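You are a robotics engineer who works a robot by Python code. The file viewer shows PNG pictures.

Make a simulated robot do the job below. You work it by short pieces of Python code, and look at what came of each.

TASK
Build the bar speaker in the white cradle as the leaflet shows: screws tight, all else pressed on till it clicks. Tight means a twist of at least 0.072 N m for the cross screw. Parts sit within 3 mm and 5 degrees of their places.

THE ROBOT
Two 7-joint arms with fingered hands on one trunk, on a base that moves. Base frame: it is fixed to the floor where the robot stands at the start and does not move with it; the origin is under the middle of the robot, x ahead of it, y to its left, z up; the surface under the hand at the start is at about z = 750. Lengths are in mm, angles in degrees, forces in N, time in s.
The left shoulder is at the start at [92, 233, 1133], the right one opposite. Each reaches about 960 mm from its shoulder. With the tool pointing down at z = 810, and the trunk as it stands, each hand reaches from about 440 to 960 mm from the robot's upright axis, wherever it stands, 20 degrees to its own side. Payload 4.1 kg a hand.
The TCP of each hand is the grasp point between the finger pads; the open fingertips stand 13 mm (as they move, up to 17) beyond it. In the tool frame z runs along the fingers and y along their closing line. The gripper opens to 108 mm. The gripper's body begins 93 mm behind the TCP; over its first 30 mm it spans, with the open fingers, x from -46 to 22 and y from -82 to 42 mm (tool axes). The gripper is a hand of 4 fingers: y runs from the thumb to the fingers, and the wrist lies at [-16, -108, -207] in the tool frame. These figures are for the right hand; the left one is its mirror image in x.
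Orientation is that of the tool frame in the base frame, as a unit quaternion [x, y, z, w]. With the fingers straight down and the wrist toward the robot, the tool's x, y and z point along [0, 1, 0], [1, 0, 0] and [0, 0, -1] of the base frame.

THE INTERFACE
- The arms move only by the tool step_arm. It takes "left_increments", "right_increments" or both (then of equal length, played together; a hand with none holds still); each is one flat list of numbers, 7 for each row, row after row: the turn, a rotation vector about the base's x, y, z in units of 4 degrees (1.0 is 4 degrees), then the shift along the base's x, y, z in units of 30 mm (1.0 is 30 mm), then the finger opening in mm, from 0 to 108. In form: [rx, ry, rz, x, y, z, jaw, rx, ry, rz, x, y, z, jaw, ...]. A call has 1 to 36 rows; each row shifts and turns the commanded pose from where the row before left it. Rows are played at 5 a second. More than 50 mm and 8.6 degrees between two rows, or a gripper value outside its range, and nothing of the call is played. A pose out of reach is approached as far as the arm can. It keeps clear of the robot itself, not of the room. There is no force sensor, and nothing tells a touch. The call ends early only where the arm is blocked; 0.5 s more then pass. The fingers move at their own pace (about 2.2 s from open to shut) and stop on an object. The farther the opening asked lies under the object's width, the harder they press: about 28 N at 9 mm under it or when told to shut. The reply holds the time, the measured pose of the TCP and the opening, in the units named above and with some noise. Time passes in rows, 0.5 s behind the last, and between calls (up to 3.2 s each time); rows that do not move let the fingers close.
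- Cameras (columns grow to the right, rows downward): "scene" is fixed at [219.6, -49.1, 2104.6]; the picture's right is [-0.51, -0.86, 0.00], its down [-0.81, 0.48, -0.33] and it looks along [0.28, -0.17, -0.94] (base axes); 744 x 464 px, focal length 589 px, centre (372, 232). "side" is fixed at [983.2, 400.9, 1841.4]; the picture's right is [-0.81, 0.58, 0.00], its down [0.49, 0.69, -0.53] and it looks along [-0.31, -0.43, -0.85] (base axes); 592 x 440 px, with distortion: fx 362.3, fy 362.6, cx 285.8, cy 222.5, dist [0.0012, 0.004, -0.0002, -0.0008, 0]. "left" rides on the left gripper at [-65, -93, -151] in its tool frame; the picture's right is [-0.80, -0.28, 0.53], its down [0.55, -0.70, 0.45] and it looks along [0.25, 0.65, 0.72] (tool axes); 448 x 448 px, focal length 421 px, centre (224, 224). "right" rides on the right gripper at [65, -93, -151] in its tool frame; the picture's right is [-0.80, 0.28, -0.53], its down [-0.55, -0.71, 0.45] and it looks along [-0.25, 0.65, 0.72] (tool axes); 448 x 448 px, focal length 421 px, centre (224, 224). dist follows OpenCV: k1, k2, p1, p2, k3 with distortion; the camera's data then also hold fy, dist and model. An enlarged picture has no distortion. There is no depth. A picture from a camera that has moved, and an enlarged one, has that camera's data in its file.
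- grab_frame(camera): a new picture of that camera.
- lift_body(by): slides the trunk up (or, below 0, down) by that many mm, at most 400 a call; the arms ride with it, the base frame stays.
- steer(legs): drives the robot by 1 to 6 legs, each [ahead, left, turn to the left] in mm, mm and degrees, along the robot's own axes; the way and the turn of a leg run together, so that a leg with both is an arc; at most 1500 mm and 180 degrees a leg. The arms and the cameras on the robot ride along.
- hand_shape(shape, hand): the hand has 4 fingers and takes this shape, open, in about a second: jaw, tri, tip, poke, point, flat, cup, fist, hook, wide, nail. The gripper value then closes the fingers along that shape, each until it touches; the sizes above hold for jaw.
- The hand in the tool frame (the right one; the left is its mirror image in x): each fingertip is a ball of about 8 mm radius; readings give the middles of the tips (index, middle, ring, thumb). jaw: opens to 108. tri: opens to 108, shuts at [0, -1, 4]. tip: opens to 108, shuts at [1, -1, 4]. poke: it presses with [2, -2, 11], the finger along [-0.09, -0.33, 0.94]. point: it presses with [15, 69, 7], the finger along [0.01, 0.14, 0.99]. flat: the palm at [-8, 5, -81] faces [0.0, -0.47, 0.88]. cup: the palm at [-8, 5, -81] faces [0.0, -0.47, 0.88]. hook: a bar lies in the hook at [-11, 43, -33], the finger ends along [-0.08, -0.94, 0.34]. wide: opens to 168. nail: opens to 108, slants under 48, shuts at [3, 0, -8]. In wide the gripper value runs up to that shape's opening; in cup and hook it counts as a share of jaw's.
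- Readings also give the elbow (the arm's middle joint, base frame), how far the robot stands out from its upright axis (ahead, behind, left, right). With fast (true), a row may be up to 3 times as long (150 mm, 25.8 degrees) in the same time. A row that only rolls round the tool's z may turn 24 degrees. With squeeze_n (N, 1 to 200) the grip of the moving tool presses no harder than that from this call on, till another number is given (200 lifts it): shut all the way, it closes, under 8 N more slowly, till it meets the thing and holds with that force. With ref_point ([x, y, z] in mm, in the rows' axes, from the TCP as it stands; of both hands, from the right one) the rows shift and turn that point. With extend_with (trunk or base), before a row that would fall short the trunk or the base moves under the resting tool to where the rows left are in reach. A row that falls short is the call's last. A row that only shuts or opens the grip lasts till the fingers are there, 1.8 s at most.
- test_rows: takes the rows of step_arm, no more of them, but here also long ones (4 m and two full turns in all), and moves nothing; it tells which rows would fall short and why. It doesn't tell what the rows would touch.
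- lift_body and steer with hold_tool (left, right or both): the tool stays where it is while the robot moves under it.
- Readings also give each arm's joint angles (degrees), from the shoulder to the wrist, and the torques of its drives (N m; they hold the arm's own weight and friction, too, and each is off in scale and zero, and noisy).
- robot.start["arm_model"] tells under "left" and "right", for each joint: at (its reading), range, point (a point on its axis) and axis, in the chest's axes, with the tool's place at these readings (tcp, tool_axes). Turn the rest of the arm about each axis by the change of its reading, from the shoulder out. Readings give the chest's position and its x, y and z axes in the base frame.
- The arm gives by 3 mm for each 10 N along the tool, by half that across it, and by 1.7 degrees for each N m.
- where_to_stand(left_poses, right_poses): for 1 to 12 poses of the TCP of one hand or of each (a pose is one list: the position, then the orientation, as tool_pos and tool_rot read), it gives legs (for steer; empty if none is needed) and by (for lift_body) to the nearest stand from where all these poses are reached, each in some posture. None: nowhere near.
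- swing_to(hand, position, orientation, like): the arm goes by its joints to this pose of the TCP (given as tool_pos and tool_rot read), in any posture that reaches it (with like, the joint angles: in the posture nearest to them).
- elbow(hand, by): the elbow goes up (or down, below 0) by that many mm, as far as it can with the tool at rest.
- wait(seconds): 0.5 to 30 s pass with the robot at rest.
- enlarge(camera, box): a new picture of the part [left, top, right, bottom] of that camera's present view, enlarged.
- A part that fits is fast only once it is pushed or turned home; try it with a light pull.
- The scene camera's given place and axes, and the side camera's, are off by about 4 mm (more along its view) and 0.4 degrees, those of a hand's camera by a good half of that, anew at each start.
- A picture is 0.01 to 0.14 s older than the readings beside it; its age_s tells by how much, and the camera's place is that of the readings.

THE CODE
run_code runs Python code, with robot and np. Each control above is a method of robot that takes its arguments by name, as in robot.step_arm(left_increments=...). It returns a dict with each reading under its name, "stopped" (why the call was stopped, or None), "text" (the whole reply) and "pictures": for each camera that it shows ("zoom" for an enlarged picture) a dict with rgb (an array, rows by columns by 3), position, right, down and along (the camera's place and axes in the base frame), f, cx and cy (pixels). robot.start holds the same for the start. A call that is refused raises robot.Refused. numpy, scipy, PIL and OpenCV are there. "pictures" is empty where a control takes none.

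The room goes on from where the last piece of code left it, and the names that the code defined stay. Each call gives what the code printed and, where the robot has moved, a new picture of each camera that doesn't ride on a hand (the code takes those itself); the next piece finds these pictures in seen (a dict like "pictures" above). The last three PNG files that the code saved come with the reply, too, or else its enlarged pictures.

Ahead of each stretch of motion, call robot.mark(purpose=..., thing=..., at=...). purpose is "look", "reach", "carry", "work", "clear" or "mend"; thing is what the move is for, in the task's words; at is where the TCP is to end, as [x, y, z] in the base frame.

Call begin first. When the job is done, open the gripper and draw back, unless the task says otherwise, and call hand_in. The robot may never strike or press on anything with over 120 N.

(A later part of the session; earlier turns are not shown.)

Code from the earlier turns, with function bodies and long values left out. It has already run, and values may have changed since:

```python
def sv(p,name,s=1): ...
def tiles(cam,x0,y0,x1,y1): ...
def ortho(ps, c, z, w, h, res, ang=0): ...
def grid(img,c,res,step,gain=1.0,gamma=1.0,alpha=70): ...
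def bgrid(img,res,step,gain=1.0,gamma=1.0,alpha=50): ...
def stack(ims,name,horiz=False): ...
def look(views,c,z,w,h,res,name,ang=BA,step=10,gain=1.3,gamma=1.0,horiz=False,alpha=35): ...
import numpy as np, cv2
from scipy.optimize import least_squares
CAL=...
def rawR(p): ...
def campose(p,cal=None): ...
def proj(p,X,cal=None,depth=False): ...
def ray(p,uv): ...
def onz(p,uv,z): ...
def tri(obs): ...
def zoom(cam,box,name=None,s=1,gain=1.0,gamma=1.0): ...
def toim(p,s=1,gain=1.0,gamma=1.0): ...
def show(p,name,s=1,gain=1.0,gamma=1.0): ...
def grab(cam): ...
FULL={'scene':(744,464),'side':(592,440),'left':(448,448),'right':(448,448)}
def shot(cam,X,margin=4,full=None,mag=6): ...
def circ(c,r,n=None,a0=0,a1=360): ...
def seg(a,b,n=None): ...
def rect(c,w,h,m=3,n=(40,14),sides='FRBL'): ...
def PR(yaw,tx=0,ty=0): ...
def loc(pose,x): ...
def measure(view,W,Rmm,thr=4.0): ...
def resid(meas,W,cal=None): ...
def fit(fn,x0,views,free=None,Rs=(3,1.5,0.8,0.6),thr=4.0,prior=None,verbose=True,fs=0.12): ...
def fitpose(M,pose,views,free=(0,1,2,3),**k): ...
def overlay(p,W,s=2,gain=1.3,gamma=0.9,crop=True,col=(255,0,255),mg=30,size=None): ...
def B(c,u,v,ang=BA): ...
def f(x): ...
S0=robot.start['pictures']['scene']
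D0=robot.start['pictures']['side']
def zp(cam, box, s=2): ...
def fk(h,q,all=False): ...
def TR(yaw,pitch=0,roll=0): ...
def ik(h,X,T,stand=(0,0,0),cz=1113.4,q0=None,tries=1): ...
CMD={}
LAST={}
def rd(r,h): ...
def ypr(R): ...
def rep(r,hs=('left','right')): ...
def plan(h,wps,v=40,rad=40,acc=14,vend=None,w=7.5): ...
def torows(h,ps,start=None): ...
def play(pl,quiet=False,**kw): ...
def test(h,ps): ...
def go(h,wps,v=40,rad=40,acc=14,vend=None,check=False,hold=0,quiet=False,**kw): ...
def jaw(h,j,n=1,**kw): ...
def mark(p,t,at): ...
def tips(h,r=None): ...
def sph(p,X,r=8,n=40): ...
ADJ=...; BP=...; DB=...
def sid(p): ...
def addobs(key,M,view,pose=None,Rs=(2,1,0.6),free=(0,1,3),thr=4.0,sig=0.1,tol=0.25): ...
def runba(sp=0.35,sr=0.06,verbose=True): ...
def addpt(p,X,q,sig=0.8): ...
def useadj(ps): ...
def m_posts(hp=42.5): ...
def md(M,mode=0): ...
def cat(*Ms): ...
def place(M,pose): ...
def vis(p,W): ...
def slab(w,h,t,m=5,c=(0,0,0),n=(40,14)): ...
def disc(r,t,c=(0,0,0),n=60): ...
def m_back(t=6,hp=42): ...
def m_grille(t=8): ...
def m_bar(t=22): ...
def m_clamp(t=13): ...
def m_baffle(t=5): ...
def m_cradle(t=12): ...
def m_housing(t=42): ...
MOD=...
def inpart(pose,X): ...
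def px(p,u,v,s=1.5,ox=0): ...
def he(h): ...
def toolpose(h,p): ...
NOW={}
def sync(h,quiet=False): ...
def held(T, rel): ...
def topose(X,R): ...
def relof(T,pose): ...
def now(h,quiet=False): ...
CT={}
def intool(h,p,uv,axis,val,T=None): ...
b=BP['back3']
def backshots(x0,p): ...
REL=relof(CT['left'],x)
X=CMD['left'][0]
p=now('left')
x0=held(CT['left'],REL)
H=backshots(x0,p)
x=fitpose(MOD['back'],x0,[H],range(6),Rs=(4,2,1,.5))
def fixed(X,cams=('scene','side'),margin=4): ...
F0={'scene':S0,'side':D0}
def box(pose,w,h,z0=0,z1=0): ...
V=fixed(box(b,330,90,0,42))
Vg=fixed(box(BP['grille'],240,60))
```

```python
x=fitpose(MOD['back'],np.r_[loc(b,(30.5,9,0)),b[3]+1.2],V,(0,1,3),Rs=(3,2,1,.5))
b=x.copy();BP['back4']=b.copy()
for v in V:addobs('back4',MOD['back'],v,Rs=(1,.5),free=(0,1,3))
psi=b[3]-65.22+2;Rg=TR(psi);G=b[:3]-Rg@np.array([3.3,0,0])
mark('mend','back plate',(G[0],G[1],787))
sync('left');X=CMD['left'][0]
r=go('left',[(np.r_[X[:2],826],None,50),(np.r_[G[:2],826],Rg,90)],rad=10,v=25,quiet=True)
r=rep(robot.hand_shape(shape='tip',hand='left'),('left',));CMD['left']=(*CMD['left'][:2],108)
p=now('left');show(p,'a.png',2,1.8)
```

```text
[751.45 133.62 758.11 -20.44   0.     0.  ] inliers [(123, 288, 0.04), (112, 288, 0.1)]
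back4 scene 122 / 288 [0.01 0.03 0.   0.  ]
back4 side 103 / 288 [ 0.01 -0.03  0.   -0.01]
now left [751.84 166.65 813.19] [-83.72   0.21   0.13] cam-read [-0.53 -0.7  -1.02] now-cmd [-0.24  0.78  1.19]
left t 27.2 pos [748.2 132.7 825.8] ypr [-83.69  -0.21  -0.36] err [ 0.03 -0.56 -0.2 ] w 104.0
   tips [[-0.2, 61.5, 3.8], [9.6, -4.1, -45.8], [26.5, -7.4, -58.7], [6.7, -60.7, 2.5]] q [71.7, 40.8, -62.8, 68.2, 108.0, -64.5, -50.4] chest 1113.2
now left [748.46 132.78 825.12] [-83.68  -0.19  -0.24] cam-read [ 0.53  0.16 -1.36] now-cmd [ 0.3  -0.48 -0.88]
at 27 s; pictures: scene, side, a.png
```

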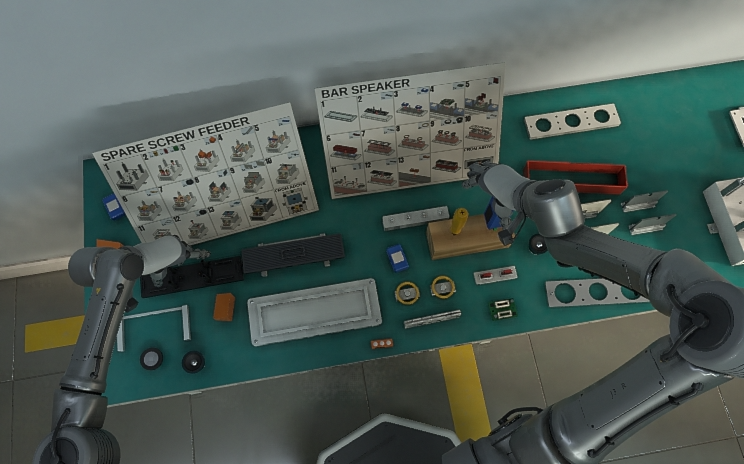

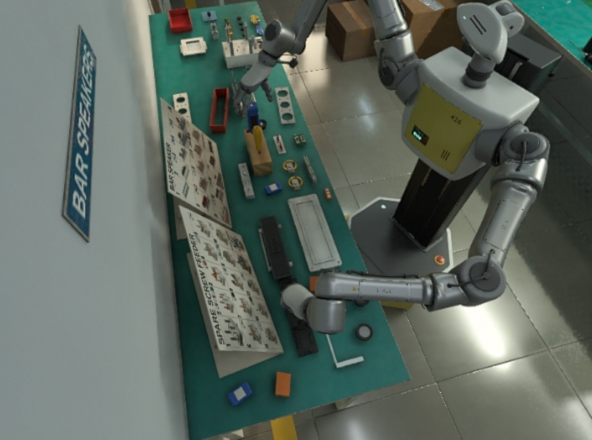

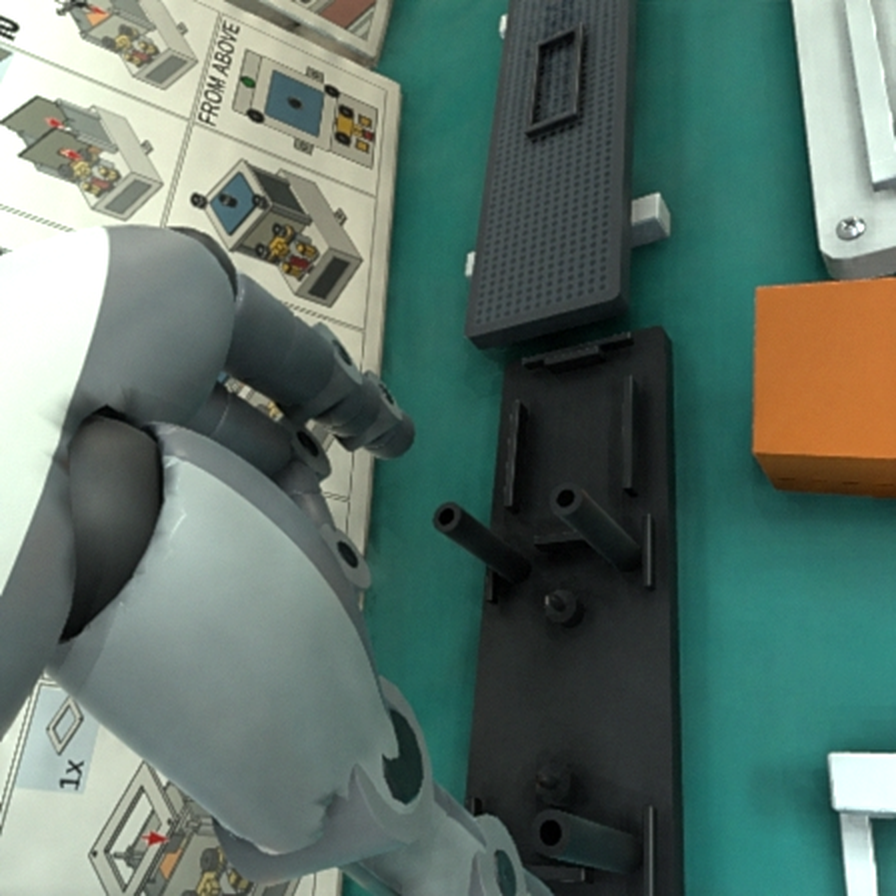

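```python
H=backshots(b,p);x=addobs('back4',MOD['back'],H,Rs=(3,2,1,.5),free=(0,1,2,3));runba(sp=0.6,sr=0.08,verbose=False);b=BP['back4']
psi=b[3]-65.22+3.3;Rg=TR(psi);G=b[:3]-Rg@np.array([3.2,0,0])
sync('left')
r=go('left',[(np.r_[G[:2],814],Rg,108),(np.r_[G[:2],787],Rg,102)],v=12,acc=6,rad=3)
p=now('left');H=backshots(b,p);x=fitpose(MOD['back'],b,[H],range(4),Rs=(3,2,1,.5))
def lat(x):
    t=inpart(x,np.array(LAST['left_fingertips'])[[0,3]]@CT['left'][1].T+CT['left'][0]);d=np.array([78,36])/85.9
    return np.c_[t[:,:2]@d,t[:,:2]@[-d[1],d[0]],t[:,2]]
print(lat(x));show(p,'a.png',2,1.8)
```

```text
back4 left 118 / 288 [-0.72 -1.11  0.29  0.1 ]
now left [748.46 132.78 825.12] [-83.68  -0.19  -0.24] cam-read [ 0.53  0.16 -1.36] now-cmd [ 0.3  -0.48 -0.88]
left t 28.6 pos [749.2 132.8 786.6] ypr [-82.32  -0.11  -0.12] err [ 1.43 -0.34 -0.4 ] w 98.9
   tips [[0.0, 58.9, 3.5], [10.6, -4.2, -49.9], [26.5, -7.4, -58.7], [8.1, -58.6, 2.1]] q [69.8, 39.7, -64.9, 67.1, 107.4, -60.9, -51.3] chest 1109.5
now left [748.75 132.98 786.92] [-82.36  -0.16  -0.09] cam-read [-0.89  0.36  0.65] now-cmd [ 0.98 -0.16 -0.08]
[749.98 132.92 759.61 -20.27   0.     0.  ] inliers [(85, 288, 0.03)]
[[ 58.45   1.55  24.33]
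 [-59.33   3.25  25.33]]
at 29 s; pictures: scene, side, a.png
```

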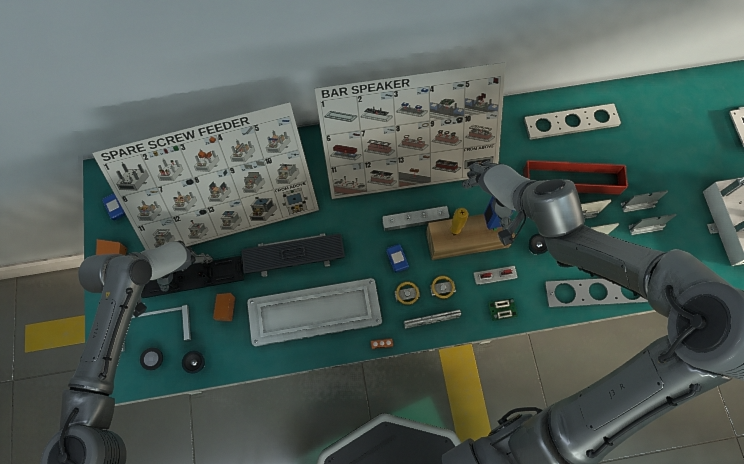

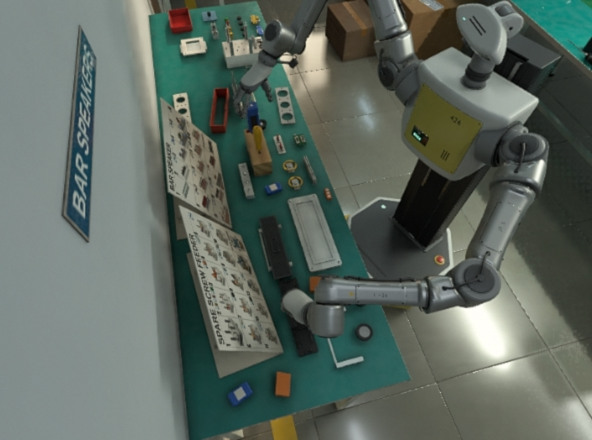

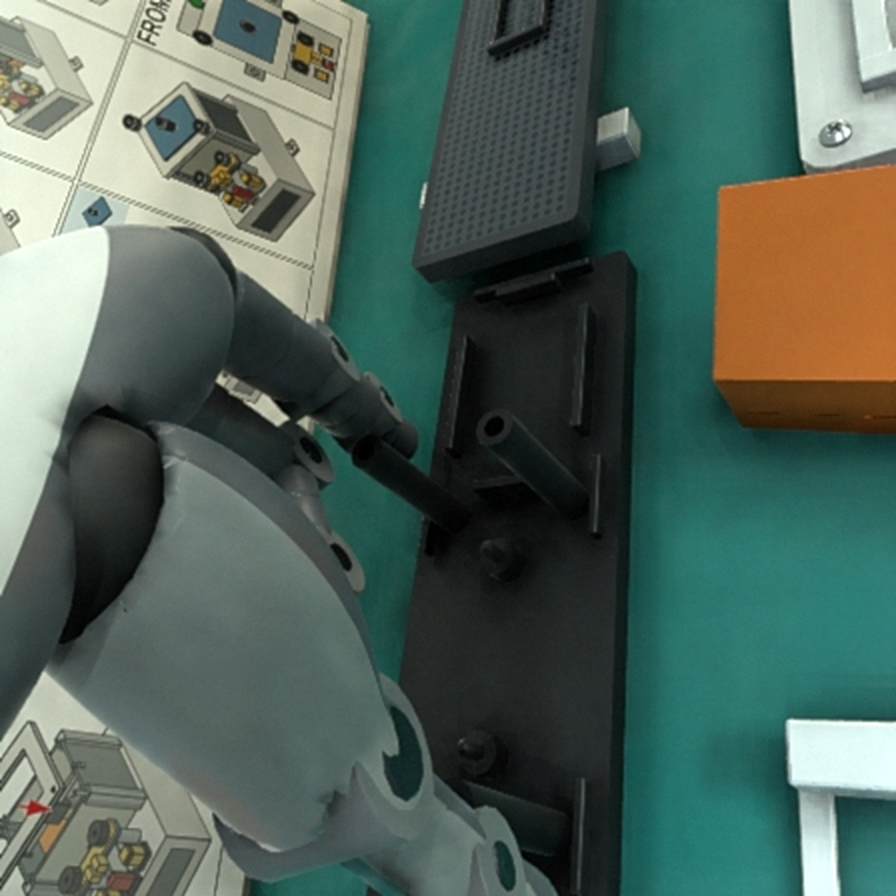

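```python
X,R,_=CMD['left']
r=play({'left':[(X-1.5*R[:,0],R,102)]*2},quiet=True)
r=jaw('left',0,squeeze_n=9)
p=now('left');H=backshots(b,p);x=fitpose(MOD['back'],b,[H],range(4),Rs=(3,2,1,.5));print(lat(x))
REL=relof(CT['left'],x)
tp=tips('left')[[0,3]]
z1=shot('left',tp[:1],50,full=p);z2=shot('left',loc(x,(-39,-18,30)),60,full=p);z3=fixed(tp,('scene',))[0][0]
stack([toim(z1,1.2,2.2),toim(z2,1.2,2.2)],'a.png',True);show(z3,'b.png',1.5,2.2)
```

```text
left t 30.4 pos [748.1 133.3 787.2] ypr [-82.43  -0.11  -0.01] err [1.81 0.36 0.2 ] w 95.4
   tips [[-0.3, 51.9, 5.4], [10.0, -3.6, -55.5], [27.3, -6.6, -66.0], [6.3, -54.5, 3.0]] q [69.8, 39.9, -64.9, 67.6, 107.3, -60.7, -51.0] chest 1109.5
now left [747.54 133.31 786.87] [-82.42  -0.04  -0.02] cam-read [-1.12  0.02 -0.67] now-cmd [ 1.25  0.37 -0.13]
[749.54 134.64 758.09 -20.34   0.     0.  ] inliers [(88, 288, 0.11)]
[[ 52.96  -0.1   23.04]
 [-53.65   0.64  25.43]]
at 30 s; pictures: scene, side, a.png, b.png
```

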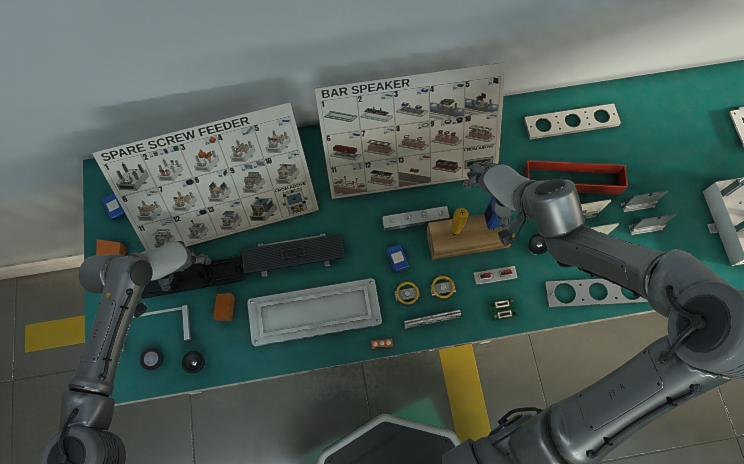

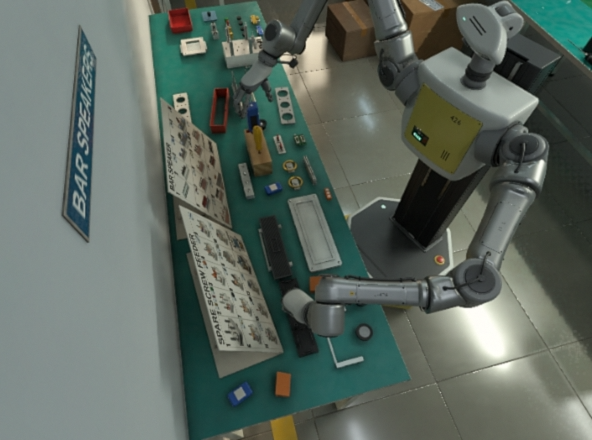

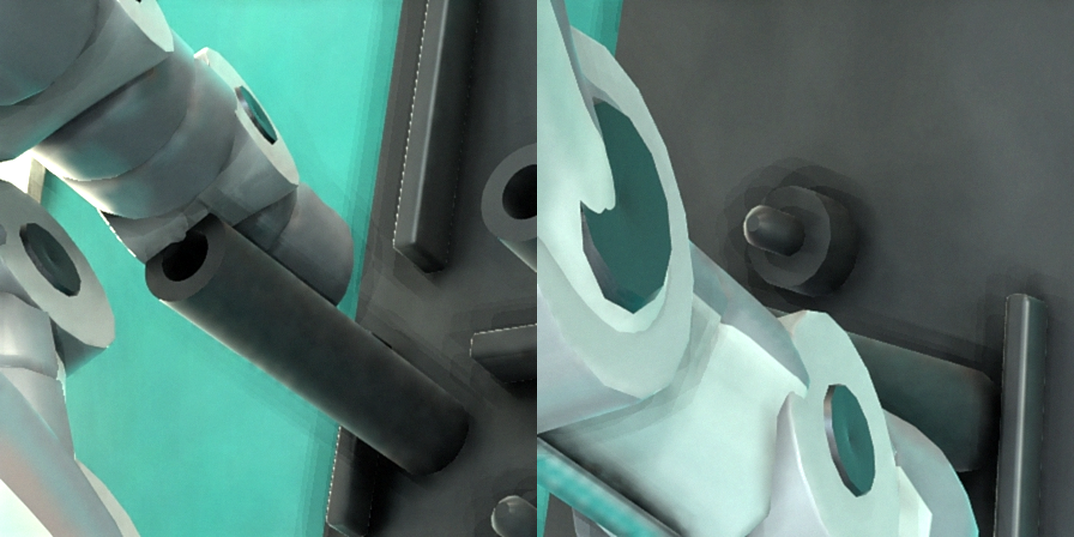

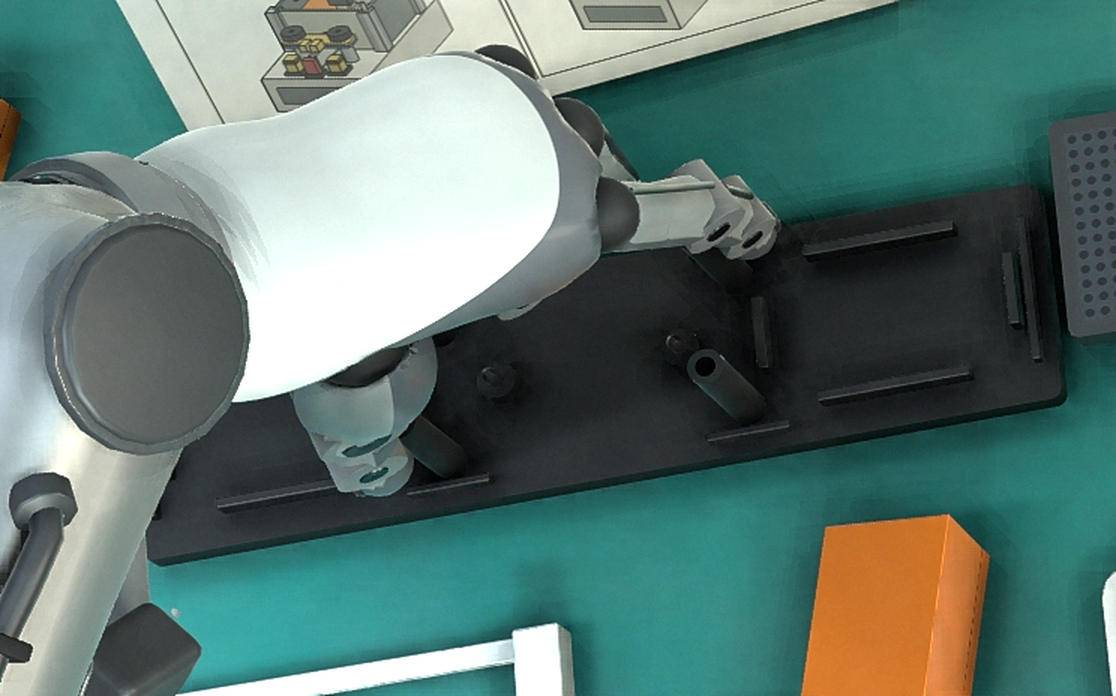

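```python
mark('carry','back plate',(525,-75,800))
X=CMD['left'][0]
r=go('left',[(X+[0,0,4],),(X+[1,3,16],)],v=6,acc=3)
p=now('left');x0=held(CT['left'],REL)
H=backshots(x0,p)
x=fitpose(MOD['back'],x0,[H],range(6),Rs=(4,2,1,.5));print(relof(CT['left'],x)[0],x0,lat(x))
overlay(p,place(MOD['back'],x),2,1.8,crop=False).save('a.png')
```

```text
left t 31.7 pos [748.6 136.5 802. ] ypr [-82.43   0.     0.  ] err [ 1.31  0.56 -1.  ] w 96.1
   tips [[-0.3, 51.9, 5.4], [10.7, -3.2, -62.0], [26.6, -2.9, -70.9], [6.3, -54.5, 3.0]] q [70.6, 40.8, -64.3, 68.5, 107.5, -61.8, -50.2] chest 1109.5
now left [748.92 136.42 802.35] [-82.45  -0.04   0.04] cam-read [ 0.64 -0.16  0.7 ] now-cmd [ 1.63  0.48 -0.65]
[751.44 137.52 774.01 -20.6   -0.72  -0.63] inliers [(79, 288, 0.03)]
[ 2.3  -0.91 28.7 ] [751.85 137.64 774.26 -20.38   0.1   -0.01] [[ 52.96   0.11  23.11]
 [-53.64   0.4   25.9 ]]
at 32 s; pictures: scene, side, a.png
```

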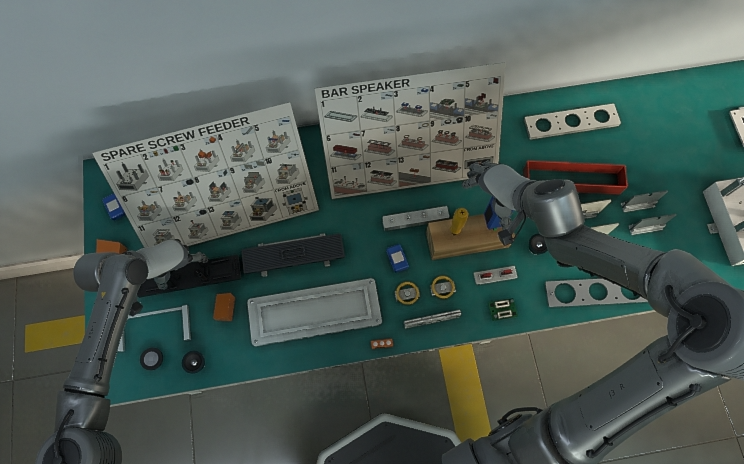

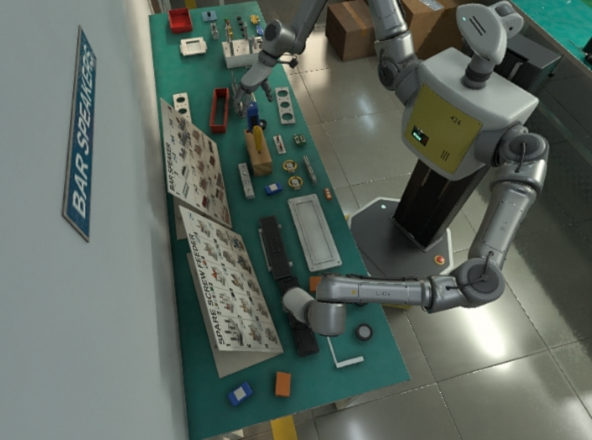

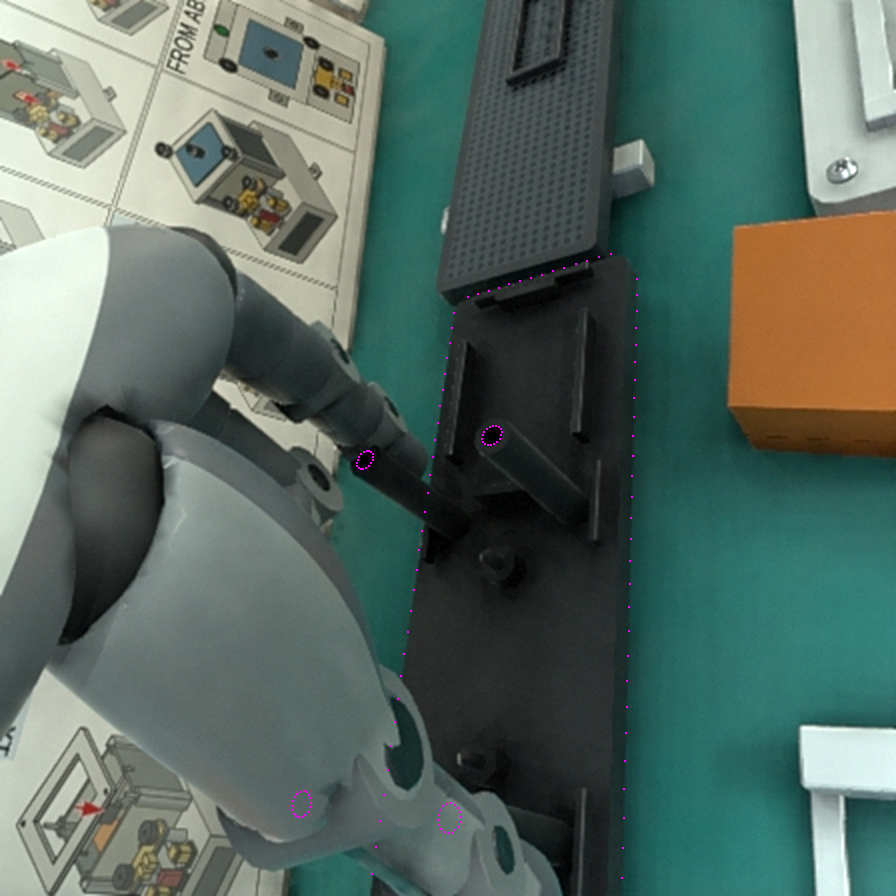

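```python
REL=relof(CT['left'],x)
def toolfor(pose,rel):
    R=PR(*pose[3:6])@rel[1].T;return np.asarray(pose[:3])-R@rel[0],R
c=BP['cradle'];SEAT={'back':np.r_[c[:2],c[2]-4.1+8,c[3],0,0]}
Xt,Rt=toolfor(SEAT['back'],REL);print(Xt,ypr(Rt))
sync('left');X=CMD['left'][0]
r=go('left',[(np.r_[X[:2],868],),(np.r_[Xt[:2],868],Rt),(Xt+[0,0,16],)],v=24,acc=4,rad=45,check=True,hold=1)
p=now('left');x0=held(CT['left'],REL)
H=backshots(x0,p)
xh=fitpose(MOD['back'],x0,[H],range(6),Rs=(3,2,1,.5))
V=fixed(box(x0,240,60,0,42))
xf=fitpose(MOD['back'],xh,V,range(6),Rs=(3,2,1,.5));print(SEAT['back'])
overlay(p,cat(place(MOD['back'],xh),place(MOD['cradle'],c)),2,1.5,crop=False).save('a.png')
```

```text
[524.91 -76.92 798.84] [-83.1    0.15   1.  ]
now left [748.92 136.42 802.35] [-82.45  -0.04   0.04] cam-read [ 0.64 -0.16  0.7 ] now-cmd [ 1.63  0.48 -0.65]
left t 36.8 pos [523.  -79.3 816.4] ypr [-83.35  -0.16   0.79] err [-1.91 -2.38  1.56] w 95.0
   tips [[-0.3, 51.9, 5.4], [10.7, -3.2, -62.0], [26.6, -2.9, -70.9], [6.1, -53.5, 3.4]] q [71.5, 37.4, -78.2, 116.6, 66.8, -48.6, 13.1] chest 1112.5
now left [523.02 -78.61 816.36] [-83.37  -0.17   0.8 ] cam-read [ 0.03  1.39 -0.07] now-cmd [-1.89 -1.69  1.52]
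[526.11 -77.13 787.08 -21.68  -0.28  -0.68] inliers [(91, 288, 0.03)]
[528.27 -77.75 786.   -21.69   0.13  -0.23] inliers [(77, 288, 0.07), (55, 288, 0.1)]
[527.57 -75.61 770.19 -21.25   0.     0.  ]
at 37 s; pictures: scene, side, a.png
```

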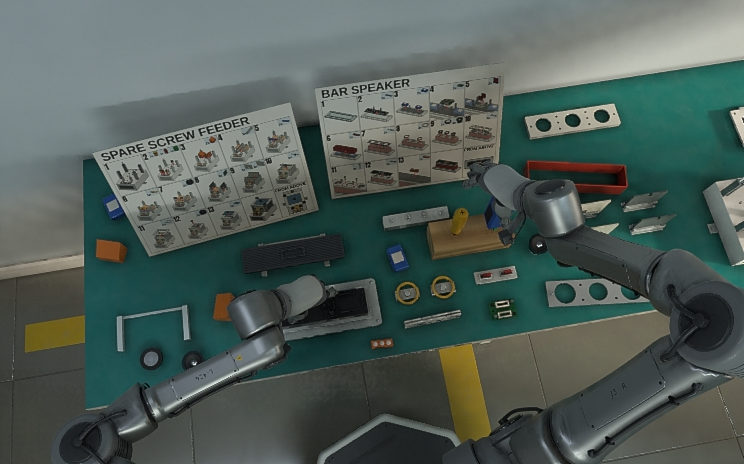

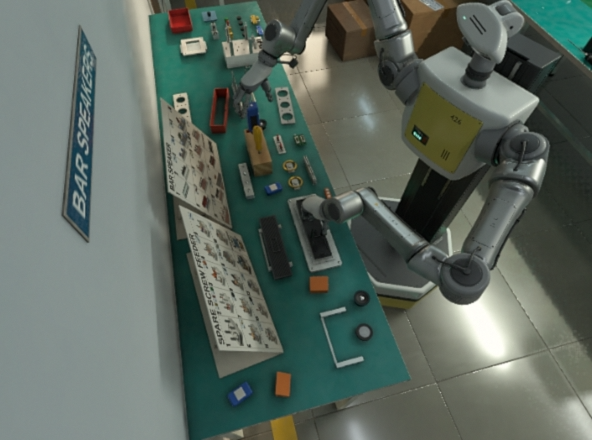

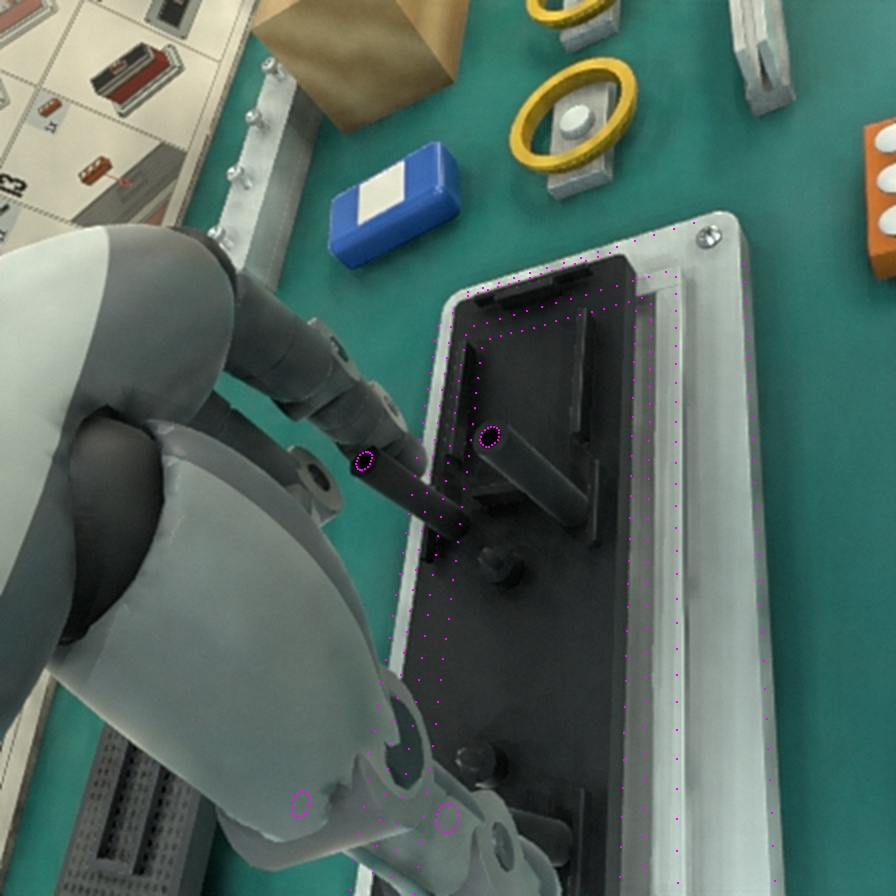

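```python
def register(pics,W,Rs=(3,1.5,.8,.5),sp=0.8,sr=0.1,thr=4.0,e0=None):
    e=np.zeros(6) if e0 is None else np.array(e0,float)
    def seta(e):
        for q in pics:q['adj']=e;q['pivot']=q['position']+190*q['along']
    for R in Rs:
        seta(e);m=measure(pics,W,R,thr)
        def f(y):
            seta(y);r=resid(m,W);fs=max(0.12,R/6);return np.r_[np.sign(r)*fs*np.sqrt(np.log1p((r/fs)**2))/0.1/np.sqrt(max(len(r)/20,1)),y/[sr,sr,sr,sp,sp,sp]]
        e=least_squares(f,e,max_nfev=20).x
    seta(e);r=resid(m,W);print('reg',e,(np.abs(r)<0.3).sum(),'/',len(r));return e
Hc=[shot('left',loc(c,[(150,55,-4),(150,-55,-16),(60,-55,-16),(60,55,-4)]),full=p),shot('left',loc(c,[(60,-55,-16),(60,-30,0),(-50,-55,-16),(-50,-30,0)]),full=p)]
addobs('cradle',MOD['cradle'],Hc,Rs=(3,1.5,.8,.5),free=(0,1,2,3))
runba(sp=0.6,sr=0.08,verbose=False);c=BP['cradle'];print(c,CAL['left'],ADJ[sid(p)])
useadj(H+Hc+[p])
xh=fitpose(MOD['back'],xf,[H],range(6),Rs=(2,1,.5))
xa=fitpose(MOD['back'],xf,[H]+V,range(6),Rs=(1.5,1,.5))
SEAT['back']=np.r_[c[:2],c[2]-4.1+8,c[3],0,0];print(SEAT['back'])
stack([overlay(q,cat(place(MOD['back'],xa),place(MOD['cradle'],c)),1.5,1.3,crop=False) for q in Hc],'a.png',True)
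```

```text
cradle left 93 / 432 [-0.84  3.94  1.47  0.03]
[527.65 -74.6  766.45 -21.38   0.     0.  ] [ 0.12  0.07  0.07  2.22  0.07 -1.96] [-0.02  0.02 -0.05  0.32 -1.73 -0.72]
[527.13 -79.25 786.33 -21.87  -0.29  -0.71] inliers [(91, 288, 0.03)]
[528.3  -76.78 786.07 -21.77   0.14  -0.31] inliers [(52, 288, 0.08), (77, 288, 0.09), (55, 288, 0.14)]
[527.65 -74.6  770.35 -21.38   0.     0.  ]
at 37 s; pictures: a.png
```

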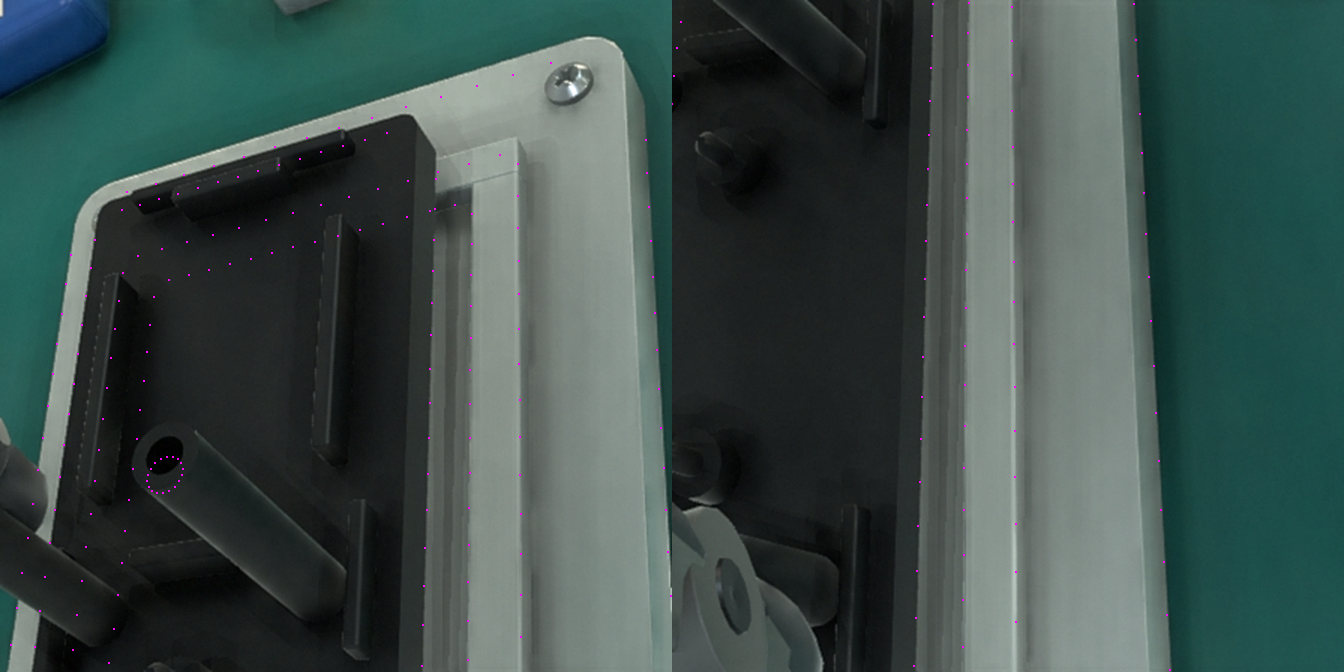

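```python
DB[:]=[o for o in DB if sid(o['p'])!=sid(p)];ADJ.pop(sid(p),None)
for q in H+Hc+[p]:q.pop('adj',None)
runba(sp=0.6,sr=0.08,verbose=False);c=BP['cradle'];print(c,CAL['left'])
ext2=r'''
try: OCC
except NameError: OCC=[];HM={}
def obox(pose,lo,hi): return (np.asarray(pose[:3],float),PR(*pose[3:6]),np.array(lo,float),np.array(hi,float))
def hidden(C,X,boxes):
    hid=np.zeros(len(X),bool)
    for o,R,lo,hi in boxes:
        a=(X-o)@R;d=(C-o)@R-a;d=np.where(np.abs(d)<1e-9,1e-9,d);t1=(lo-a)/d;t2=(hi-a)/d
        tn=np.minimum(t1,t2).max(1);tf=np.maximum(t1,t2).min(1);hid|=(tf>np.maximum(tn,0))&(tn<1)
    return hid
def handmask(h,p):
    m=np.zeros((448,448),np.uint8);fl=(lambda a:a) if h=='left' else (lambda a:np.c_[448-a[:,0],a[:,1]])
    cv2.fillPoly(m,[fl(np.array([(0,125),(55,110),(100,112),(120,135),(130,220),(180,270),(196,330),(216,360),(216,410),(135,432),(105,412),(0,345)])).astype(np.int32)],1)
    T=toolpose(h,p);tp=np.array(LAST[h+'_fingertips'])@T[1].T+T[0];uv,z=proj(p,tp,depth=True)
    roots=fl(np.array([(120,165),(115,195),(110,210),(195,385)]))
    for k in range(4):
        cv2.line(m,tuple(int(a) for a in roots[k]),tuple(int(a) for a in uv[k]),1,int(2*9*p['f']/z[k]))
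    if True:
        mid=(roots[0]+uv[0])/2+fl(np.array([(224+14,-14)]))[0]-[224,0];cv2.circle(m,tuple(int(a) for a in mid),22,1,-1)
    HM[sid(p)]=m
def vis(p,W):
    C=campose(p)[0];ok=np.ones(len(W),bool)
    if W.shape[1]>6:
        d=C-W[:,:3];s=W[:,4]*d[:,0]-W[:,3]*d[:,1];ok=(W[:,6]==0)|(W[:,6]*s>0)
    if OCC:ok&=~hidden(C,W[:,:3],OCC)
    if p['cam'] in('left','right') and sid(p) in HM:
        uv=(proj(p,W[:,:3])-[p['cx'],p['cy']])*421.3/p['f']+224;i=np.clip(uv,0,447).astype(int);ok&=HM[sid(p)][i[:,1],i[:,0]]==0
    return ok
'''
open('ext2.py','w').write(ext2);exec(ext2)
_now=now
def now(h,quiet=False):
    p=_now(h,quiet);handmask(h,p);return p
handmask('left',p)
OCC[:]=[obox(xf,(-121.5,-31.5,-8),(121.5,31.5,1))]
xc=addobs('cradle',MOD['cradle'],Hc,Rs=(4,2,1,.5),free=(0,1,2,3))
OCC[:]=[]
runba(sp=0.6,sr=0.08,verbose=False);c=BP['cradle'];print(c,CAL['left'],ADJ[sid(p)])
useadj(H+Hc+[p])
xh=fitpose(MOD['back'],xf,[H],range(6),Rs=(2,1,.5))
xf=fitpose(MOD['back'],xf,V,range(6),Rs=(2,1,.5))
xa=fitpose(MOD['back'],xf,[H]+V,range(6),Rs=(1.5,1,.5))
SEAT['back']=np.r_[c[:2],c[2]-4.1+8,c[3],0,0];print(SEAT['back'])
stack([overlay(q,cat(place(MOD['back'],xa),place(MOD['cradle'],c)),1.5,1.3,crop=False) for q in (Hc[0],p)],'a.png',True)
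```

```text
[527.57 -75.61 766.29 -21.25   0.     0.  ] [ 0.04 -0.   -0.02  3.   -0.27 -2.39]
cradle left 86 / 432 [-0.18  5.65  1.41  0.04]
[527.24 -74.82 766.51 -21.34   0.     0.  ] [ 0.08  0.05  0.05  2.55  0.17 -2.36] [ 0.02 -0.01 -0.03  0.95 -0.58 -0.86]
[527.56 -77.71 786.09 -21.82  -0.23  -0.66] inliers [(74, 288, 0.03)]
[527.95 -76.97 786.22 -21.8    0.13  -0.22] inliers [(73, 288, 0.06), (57, 288, 0.11)]
[527.72 -77.26 786.13 -21.77  -0.08  -0.55] inliers [(59, 288, 0.05), (63, 288, 0.07), (48, 288, 0.21)]
[527.24 -74.82 770.41 -21.34   0.     0.  ]
at 37 s; pictures: a.png
```

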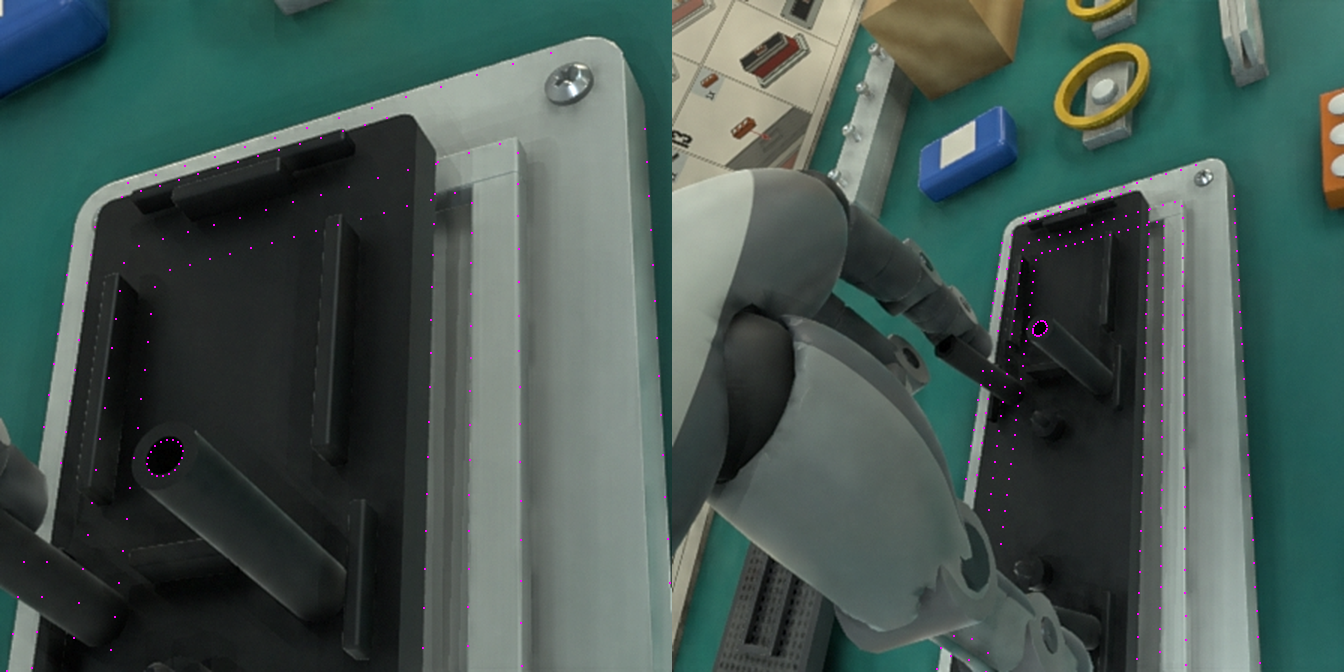

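```python
DB[:]=[o for o in DB if sid(o['p'])!=sid(p)];ADJ.pop(sid(p),None)
for q in H+Hc+[p]:q.pop('adj',None)
runba(sp=0.6,sr=0.08,verbose=False);c=BP['cradle'];print(c,CAL['left'])
def addreg(pics,keys,Rs=(1.5,1,.6,.4),extra=(),e0=None,tol=0.25):
    """register hand pictures on static parts, keep the edges for the joint solution"""
    e=register(pics,cat(*[place(MOD[m],BP[k]) for k,m in keys]),Rs,e0=e0)
    for k,m in keys:
        W=place(MOD[m],BP[k]);new=[];N=0
        for ms in measure(pics,W,0.4):
            ok=np.abs(resid([ms],W))<tol
            if ok.sum()>3:
                q={a:v for a,v in ms[0].items() if a not in('rgb','_f','adj')};new.append(dict(p=q,key=k,M=MOD[m][ms[1][ok],:3],q=ms[2][ok],n=ms[3][ok]));N+=ok.sum()
        for o in new:o['w']=1/(0.1*np.sqrt(max(N/10,1)))
        DB.extend(new)
    ADJ[sid(pics[0])]=e;useadj(extra);return e
OCC[:]=[obox(xf,(-121.5,-31.5,-8),(121.5,31.5,1))]
e=addreg(Hc,[('cradle','cradle')],extra=H+[p])
OCC[:]=[]
runba(sp=0.6,sr=0.08,verbose=False);c=BP['cradle'];print(c,CAL['left'],ADJ[sid(p)]);useadj(H+Hc+[p])
xh=fitpose(MOD['back'],xf,[H],range(6),Rs=(1.5,1,.5))
xf=fitpose(MOD['back'],xf,V,range(6),Rs=(1.5,1,.5))
xa=fitpose(MOD['back'],xf,[H]+V,range(6),Rs=(1.5,1,.5))
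SEAT['back']=np.r_[c[:2],c[2]-4.1+8,c[3],0,0];print(SEAT['back'])
stack([overlay(q,cat(place(MOD['back'],xa),place(MOD['cradle'],c)),1.2,1.3,crop=False) for q in (Hc[0],p)],'a.png',True)
```

```text
[527.57 -75.61 766.29 -21.25   0.     0.  ] [ 0.04 -0.   -0.02  3.   -0.27 -2.39]
reg [-0.01  0.07 -0.04 -1.63 -0.42  0.9 ] 53 / 57
[528.07 -75.97 766.09 -21.21   0.     0.  ] [ 0.03 -0.   -0.05  3.01 -0.61 -2.13] [-0.02  0.05 -0.02 -1.02 -0.4   0.7 ]
[525.62 -73.76 789.66 -21.07  -1.18   0.58] inliers [(53, 288, 0.04)]
[528.77 -78.11 785.82 -21.66   0.14  -0.22] inliers [(78, 288, 0.07), (55, 288, 0.1)]
[528.78 -78.11 785.85 -21.66   0.12  -0.21] inliers [(8, 288, 0.23), (74, 288, 0.07), (55, 288, 0.11)]
[528.07 -75.97 769.99 -21.21   0.     0.  ]
at 37 s; pictures: a.png
```

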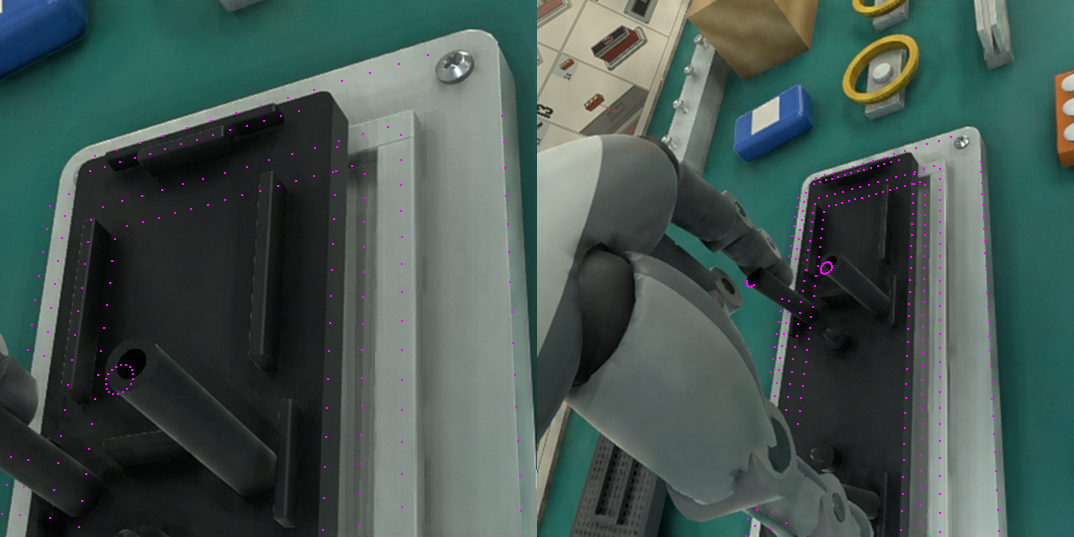

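```python
def dropstop(p,pics=()):
    DB[:]=[o for o in DB if sid(o['p'])!=sid(p)];ADJ.pop(sid(p),None)
    for q in list(pics)+[p]:q.pop('adj',None)
dropstop(p,H+Hc);runba(sp=0.6,sr=0.08,verbose=False);c=BP['cradle']
xf=fitpose(MOD['back'],xf,V,range(6),Rs=(1,.5))
e=register(H,place(MOD['back'],xf),Rs=(3,2,1,.5))
OCC[:]=[obox(xf,(-121.5,-31.5,-8),(121.5,31.5,1))]
e=addreg(Hc,[('cradle','cradle')],Rs=(1,.6,.4),extra=H+[p],e0=e)
OCC[:]=[]
runba(sp=0.6,sr=0.08,verbose=False);c=BP['cradle'];print(c,CAL['left'],ADJ[sid(p)]);useadj(H+Hc+[p])
xh=fitpose(MOD['back'],xf,[H],range(6),Rs=(1.5,1,.5))
xf=fitpose(MOD['back'],xf,V,range(6),Rs=(1.5,1,.5))
xa=fitpose(MOD['back'],xf,[H]+V,range(6),Rs=(1.5,1,.5))
SEAT['back']=np.r_[c[:2],c[2]-4.1+8,c[3],0,0];print(SEAT['back'])
stack([overlay(q,cat(place(MOD['back'],xa),place(MOD['cradle'],c)),1.5,1.3,crop=False) for q in (Hc[0],Hc[1])],'a.png',True)
```

```text
[528.29 -77.74 786.03 -21.7    0.13  -0.21] inliers [(73, 288, 0.07), (57, 288, 0.12)]
reg [ 0.12 -0.2  -0.14  1.85 -0.52 -0.97] 66 / 76
reg [ 0.07 -0.04 -0.02  2.25 -0.04 -1.23] 103 / 103
[526.95 -74.98 766.53 -21.32   0.     0.  ] [ 0.06  0.03  0.04  2.78  0.23 -2.62] [ 0.06 -0.03 -0.02  1.37  0.2  -0.94]
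[527.8  -76.57 786.06 -21.78  -0.22  -0.61] inliers [(74, 288, 0.03)]
[528.97 -77.52 786.32 -21.58   1.94  -0.11] inliers [(71, 288, 0.04), (50, 288, 0.29)]
[528.91 -77.5  786.36 -21.51   1.86  -0.17] inliers [(17, 288, 0.2), (70, 288, 0.08), (52, 288, 0.28)]
[526.95 -74.98 770.43 -21.32   0.     0.  ]
at 37 s; pictures: a.png
```

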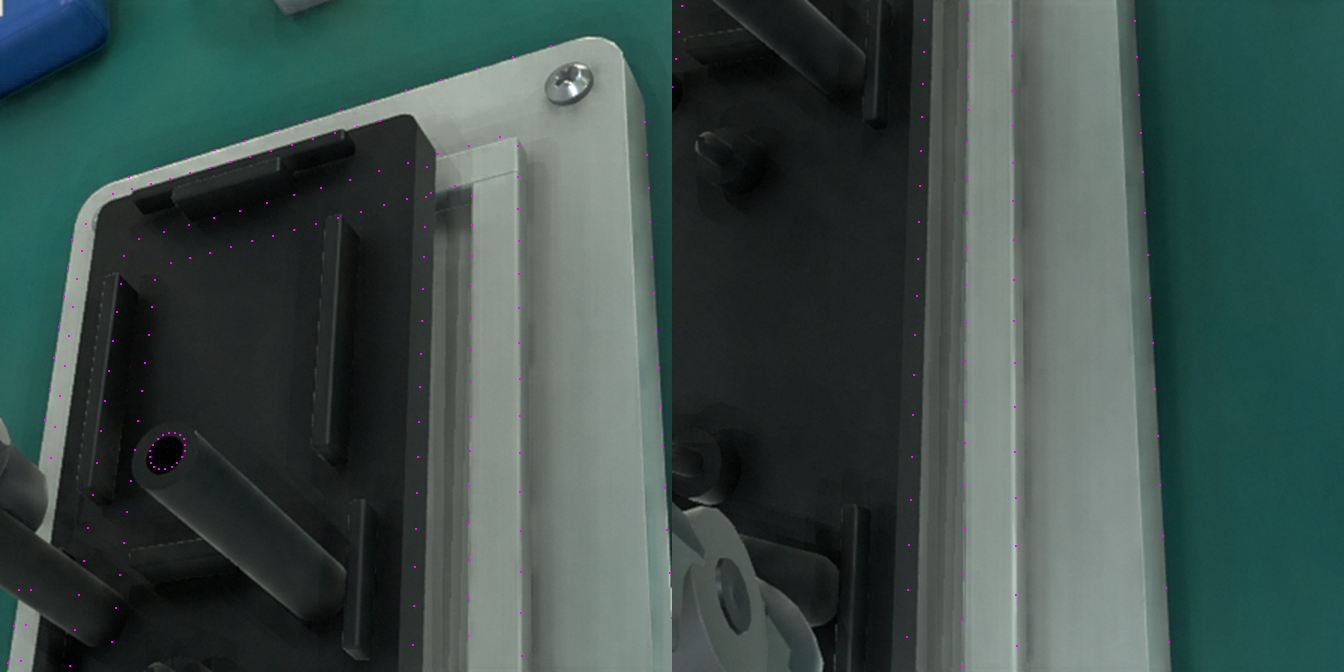

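```python
def corr(h,cur,des,gain=1.0):
    """commanded tool pose that takes the held part from cur to des"""
    Q=PR(*des[3:6])@PR(*cur[3:6]).T;X,R,J=CMD[h];T=NOW[h][0]
    return X+(np.asarray(des[:3])+Q@(T-cur[:3])-T),Q@R
def err(cur,seat):
    return np.r_[inpart(seat,cur[:3]),cur[3]-seat[3],cur[4:6]]
cur=np.r_[c[0]+0.8,c[1]-1.85,c[2]+19.6,c[3]-0.455,-0.05,-0.45]
des=SEAT['back']+[0,0,5.8,0,0,0]
X,R=corr('left',cur,des)
r=go('left',[(X+[0,0,3],R),(X,R)],v=4,acc=3,hold=1,rad=2)
p=now('left')
def measure_back(x0,p):
    H=backshots(x0,p);V=fixed(box(x0,240,60,0,42))
    xf=fitpose(MOD['back'],x0,V,(0,1,2,3),Rs=(2,1.2,.6));xf=fitpose(MOD['back'],xf,V,range(6),Rs=(.6,.5))
    e=register(H,place(MOD['back'],xf),Rs=(3,2,1,.5))
    Hc=[shot('left',loc(c,[(150,55,-4),(150,-55,-16),(60,-55,-16),(60,55,-4)]),full=p),shot('left',loc(c,[(60,-55,-16),(60,-30,0),(-50,-55,-16),(-50,-30,0)]),full=p)]
    OCC[:]=[obox(xf,(-121.5,-31.5,-8),(121.5,31.5,1))]
    e=addreg(Hc,[('cradle','cradle')],Rs=(1,.6,.4),extra=H+[p],e0=e);OCC[:]=[]
    xh=fitpose(MOD['back'],xf,[H],range(6),Rs=(1,.5))
    print('fixed',err(xf,SEAT['back']),'hand',err(xh,SEAT['back']))
    stack([overlay(q,cat(place(MOD['back'],xh),place(MOD['cradle'],c)),1.3,1.3,crop=False) for q in (Hc[0],Hc[1])],'a.png',True)
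    return xf,xh,V
xf,xh,V=measure_back(des,p)
```

```text
left t 38.3 pos [523.1 -75.7 804.5] ypr [-82.77   0.27   1.17] err [-0.91 -0.38 -0.41] w 93.7
   tips [[-0.3, 51.9, 5.4], [10.7, -3.2, -62.0], [26.6, -2.9, -70.9], [6.1, -53.5, 3.4]] q [70.6, 37.3, -78.8, 116.5, 65.0, -48.8, 13.8] chest 1112.5
now left [523.33 -75.54 805.01] [-82.83   0.34   1.12] cam-read [0.47 0.33 1.03] now-cmd [-0.68 -0.22  0.11]
[526.33 -74.53 775.08 -20.98   0.     0.  ] inliers [(46, 288, 0.15), (51, 288, 0.24)]
[526.35 -74.56 774.99 -20.97  -0.12   0.14] inliers [(48, 288, 0.15), (52, 288, 0.2)]
reg [-0.02  0.06  0.03  0.33 -1.75 -2.21] 41 / 66
reg [ 0.04  0.01 -0.02  0.03  0.24  0.01] 76 / 78
[525.57 -70.3  780.03 -21.07  -0.66   0.57] inliers [(64, 288, 0.06)]
fixed [-0.18 -0.71  4.56  0.35 -0.12  0.14] hand [-3.86 -2.99  9.6   0.25 -0.66  0.57]
at 38 s; pictures: scene, side, a.png
```

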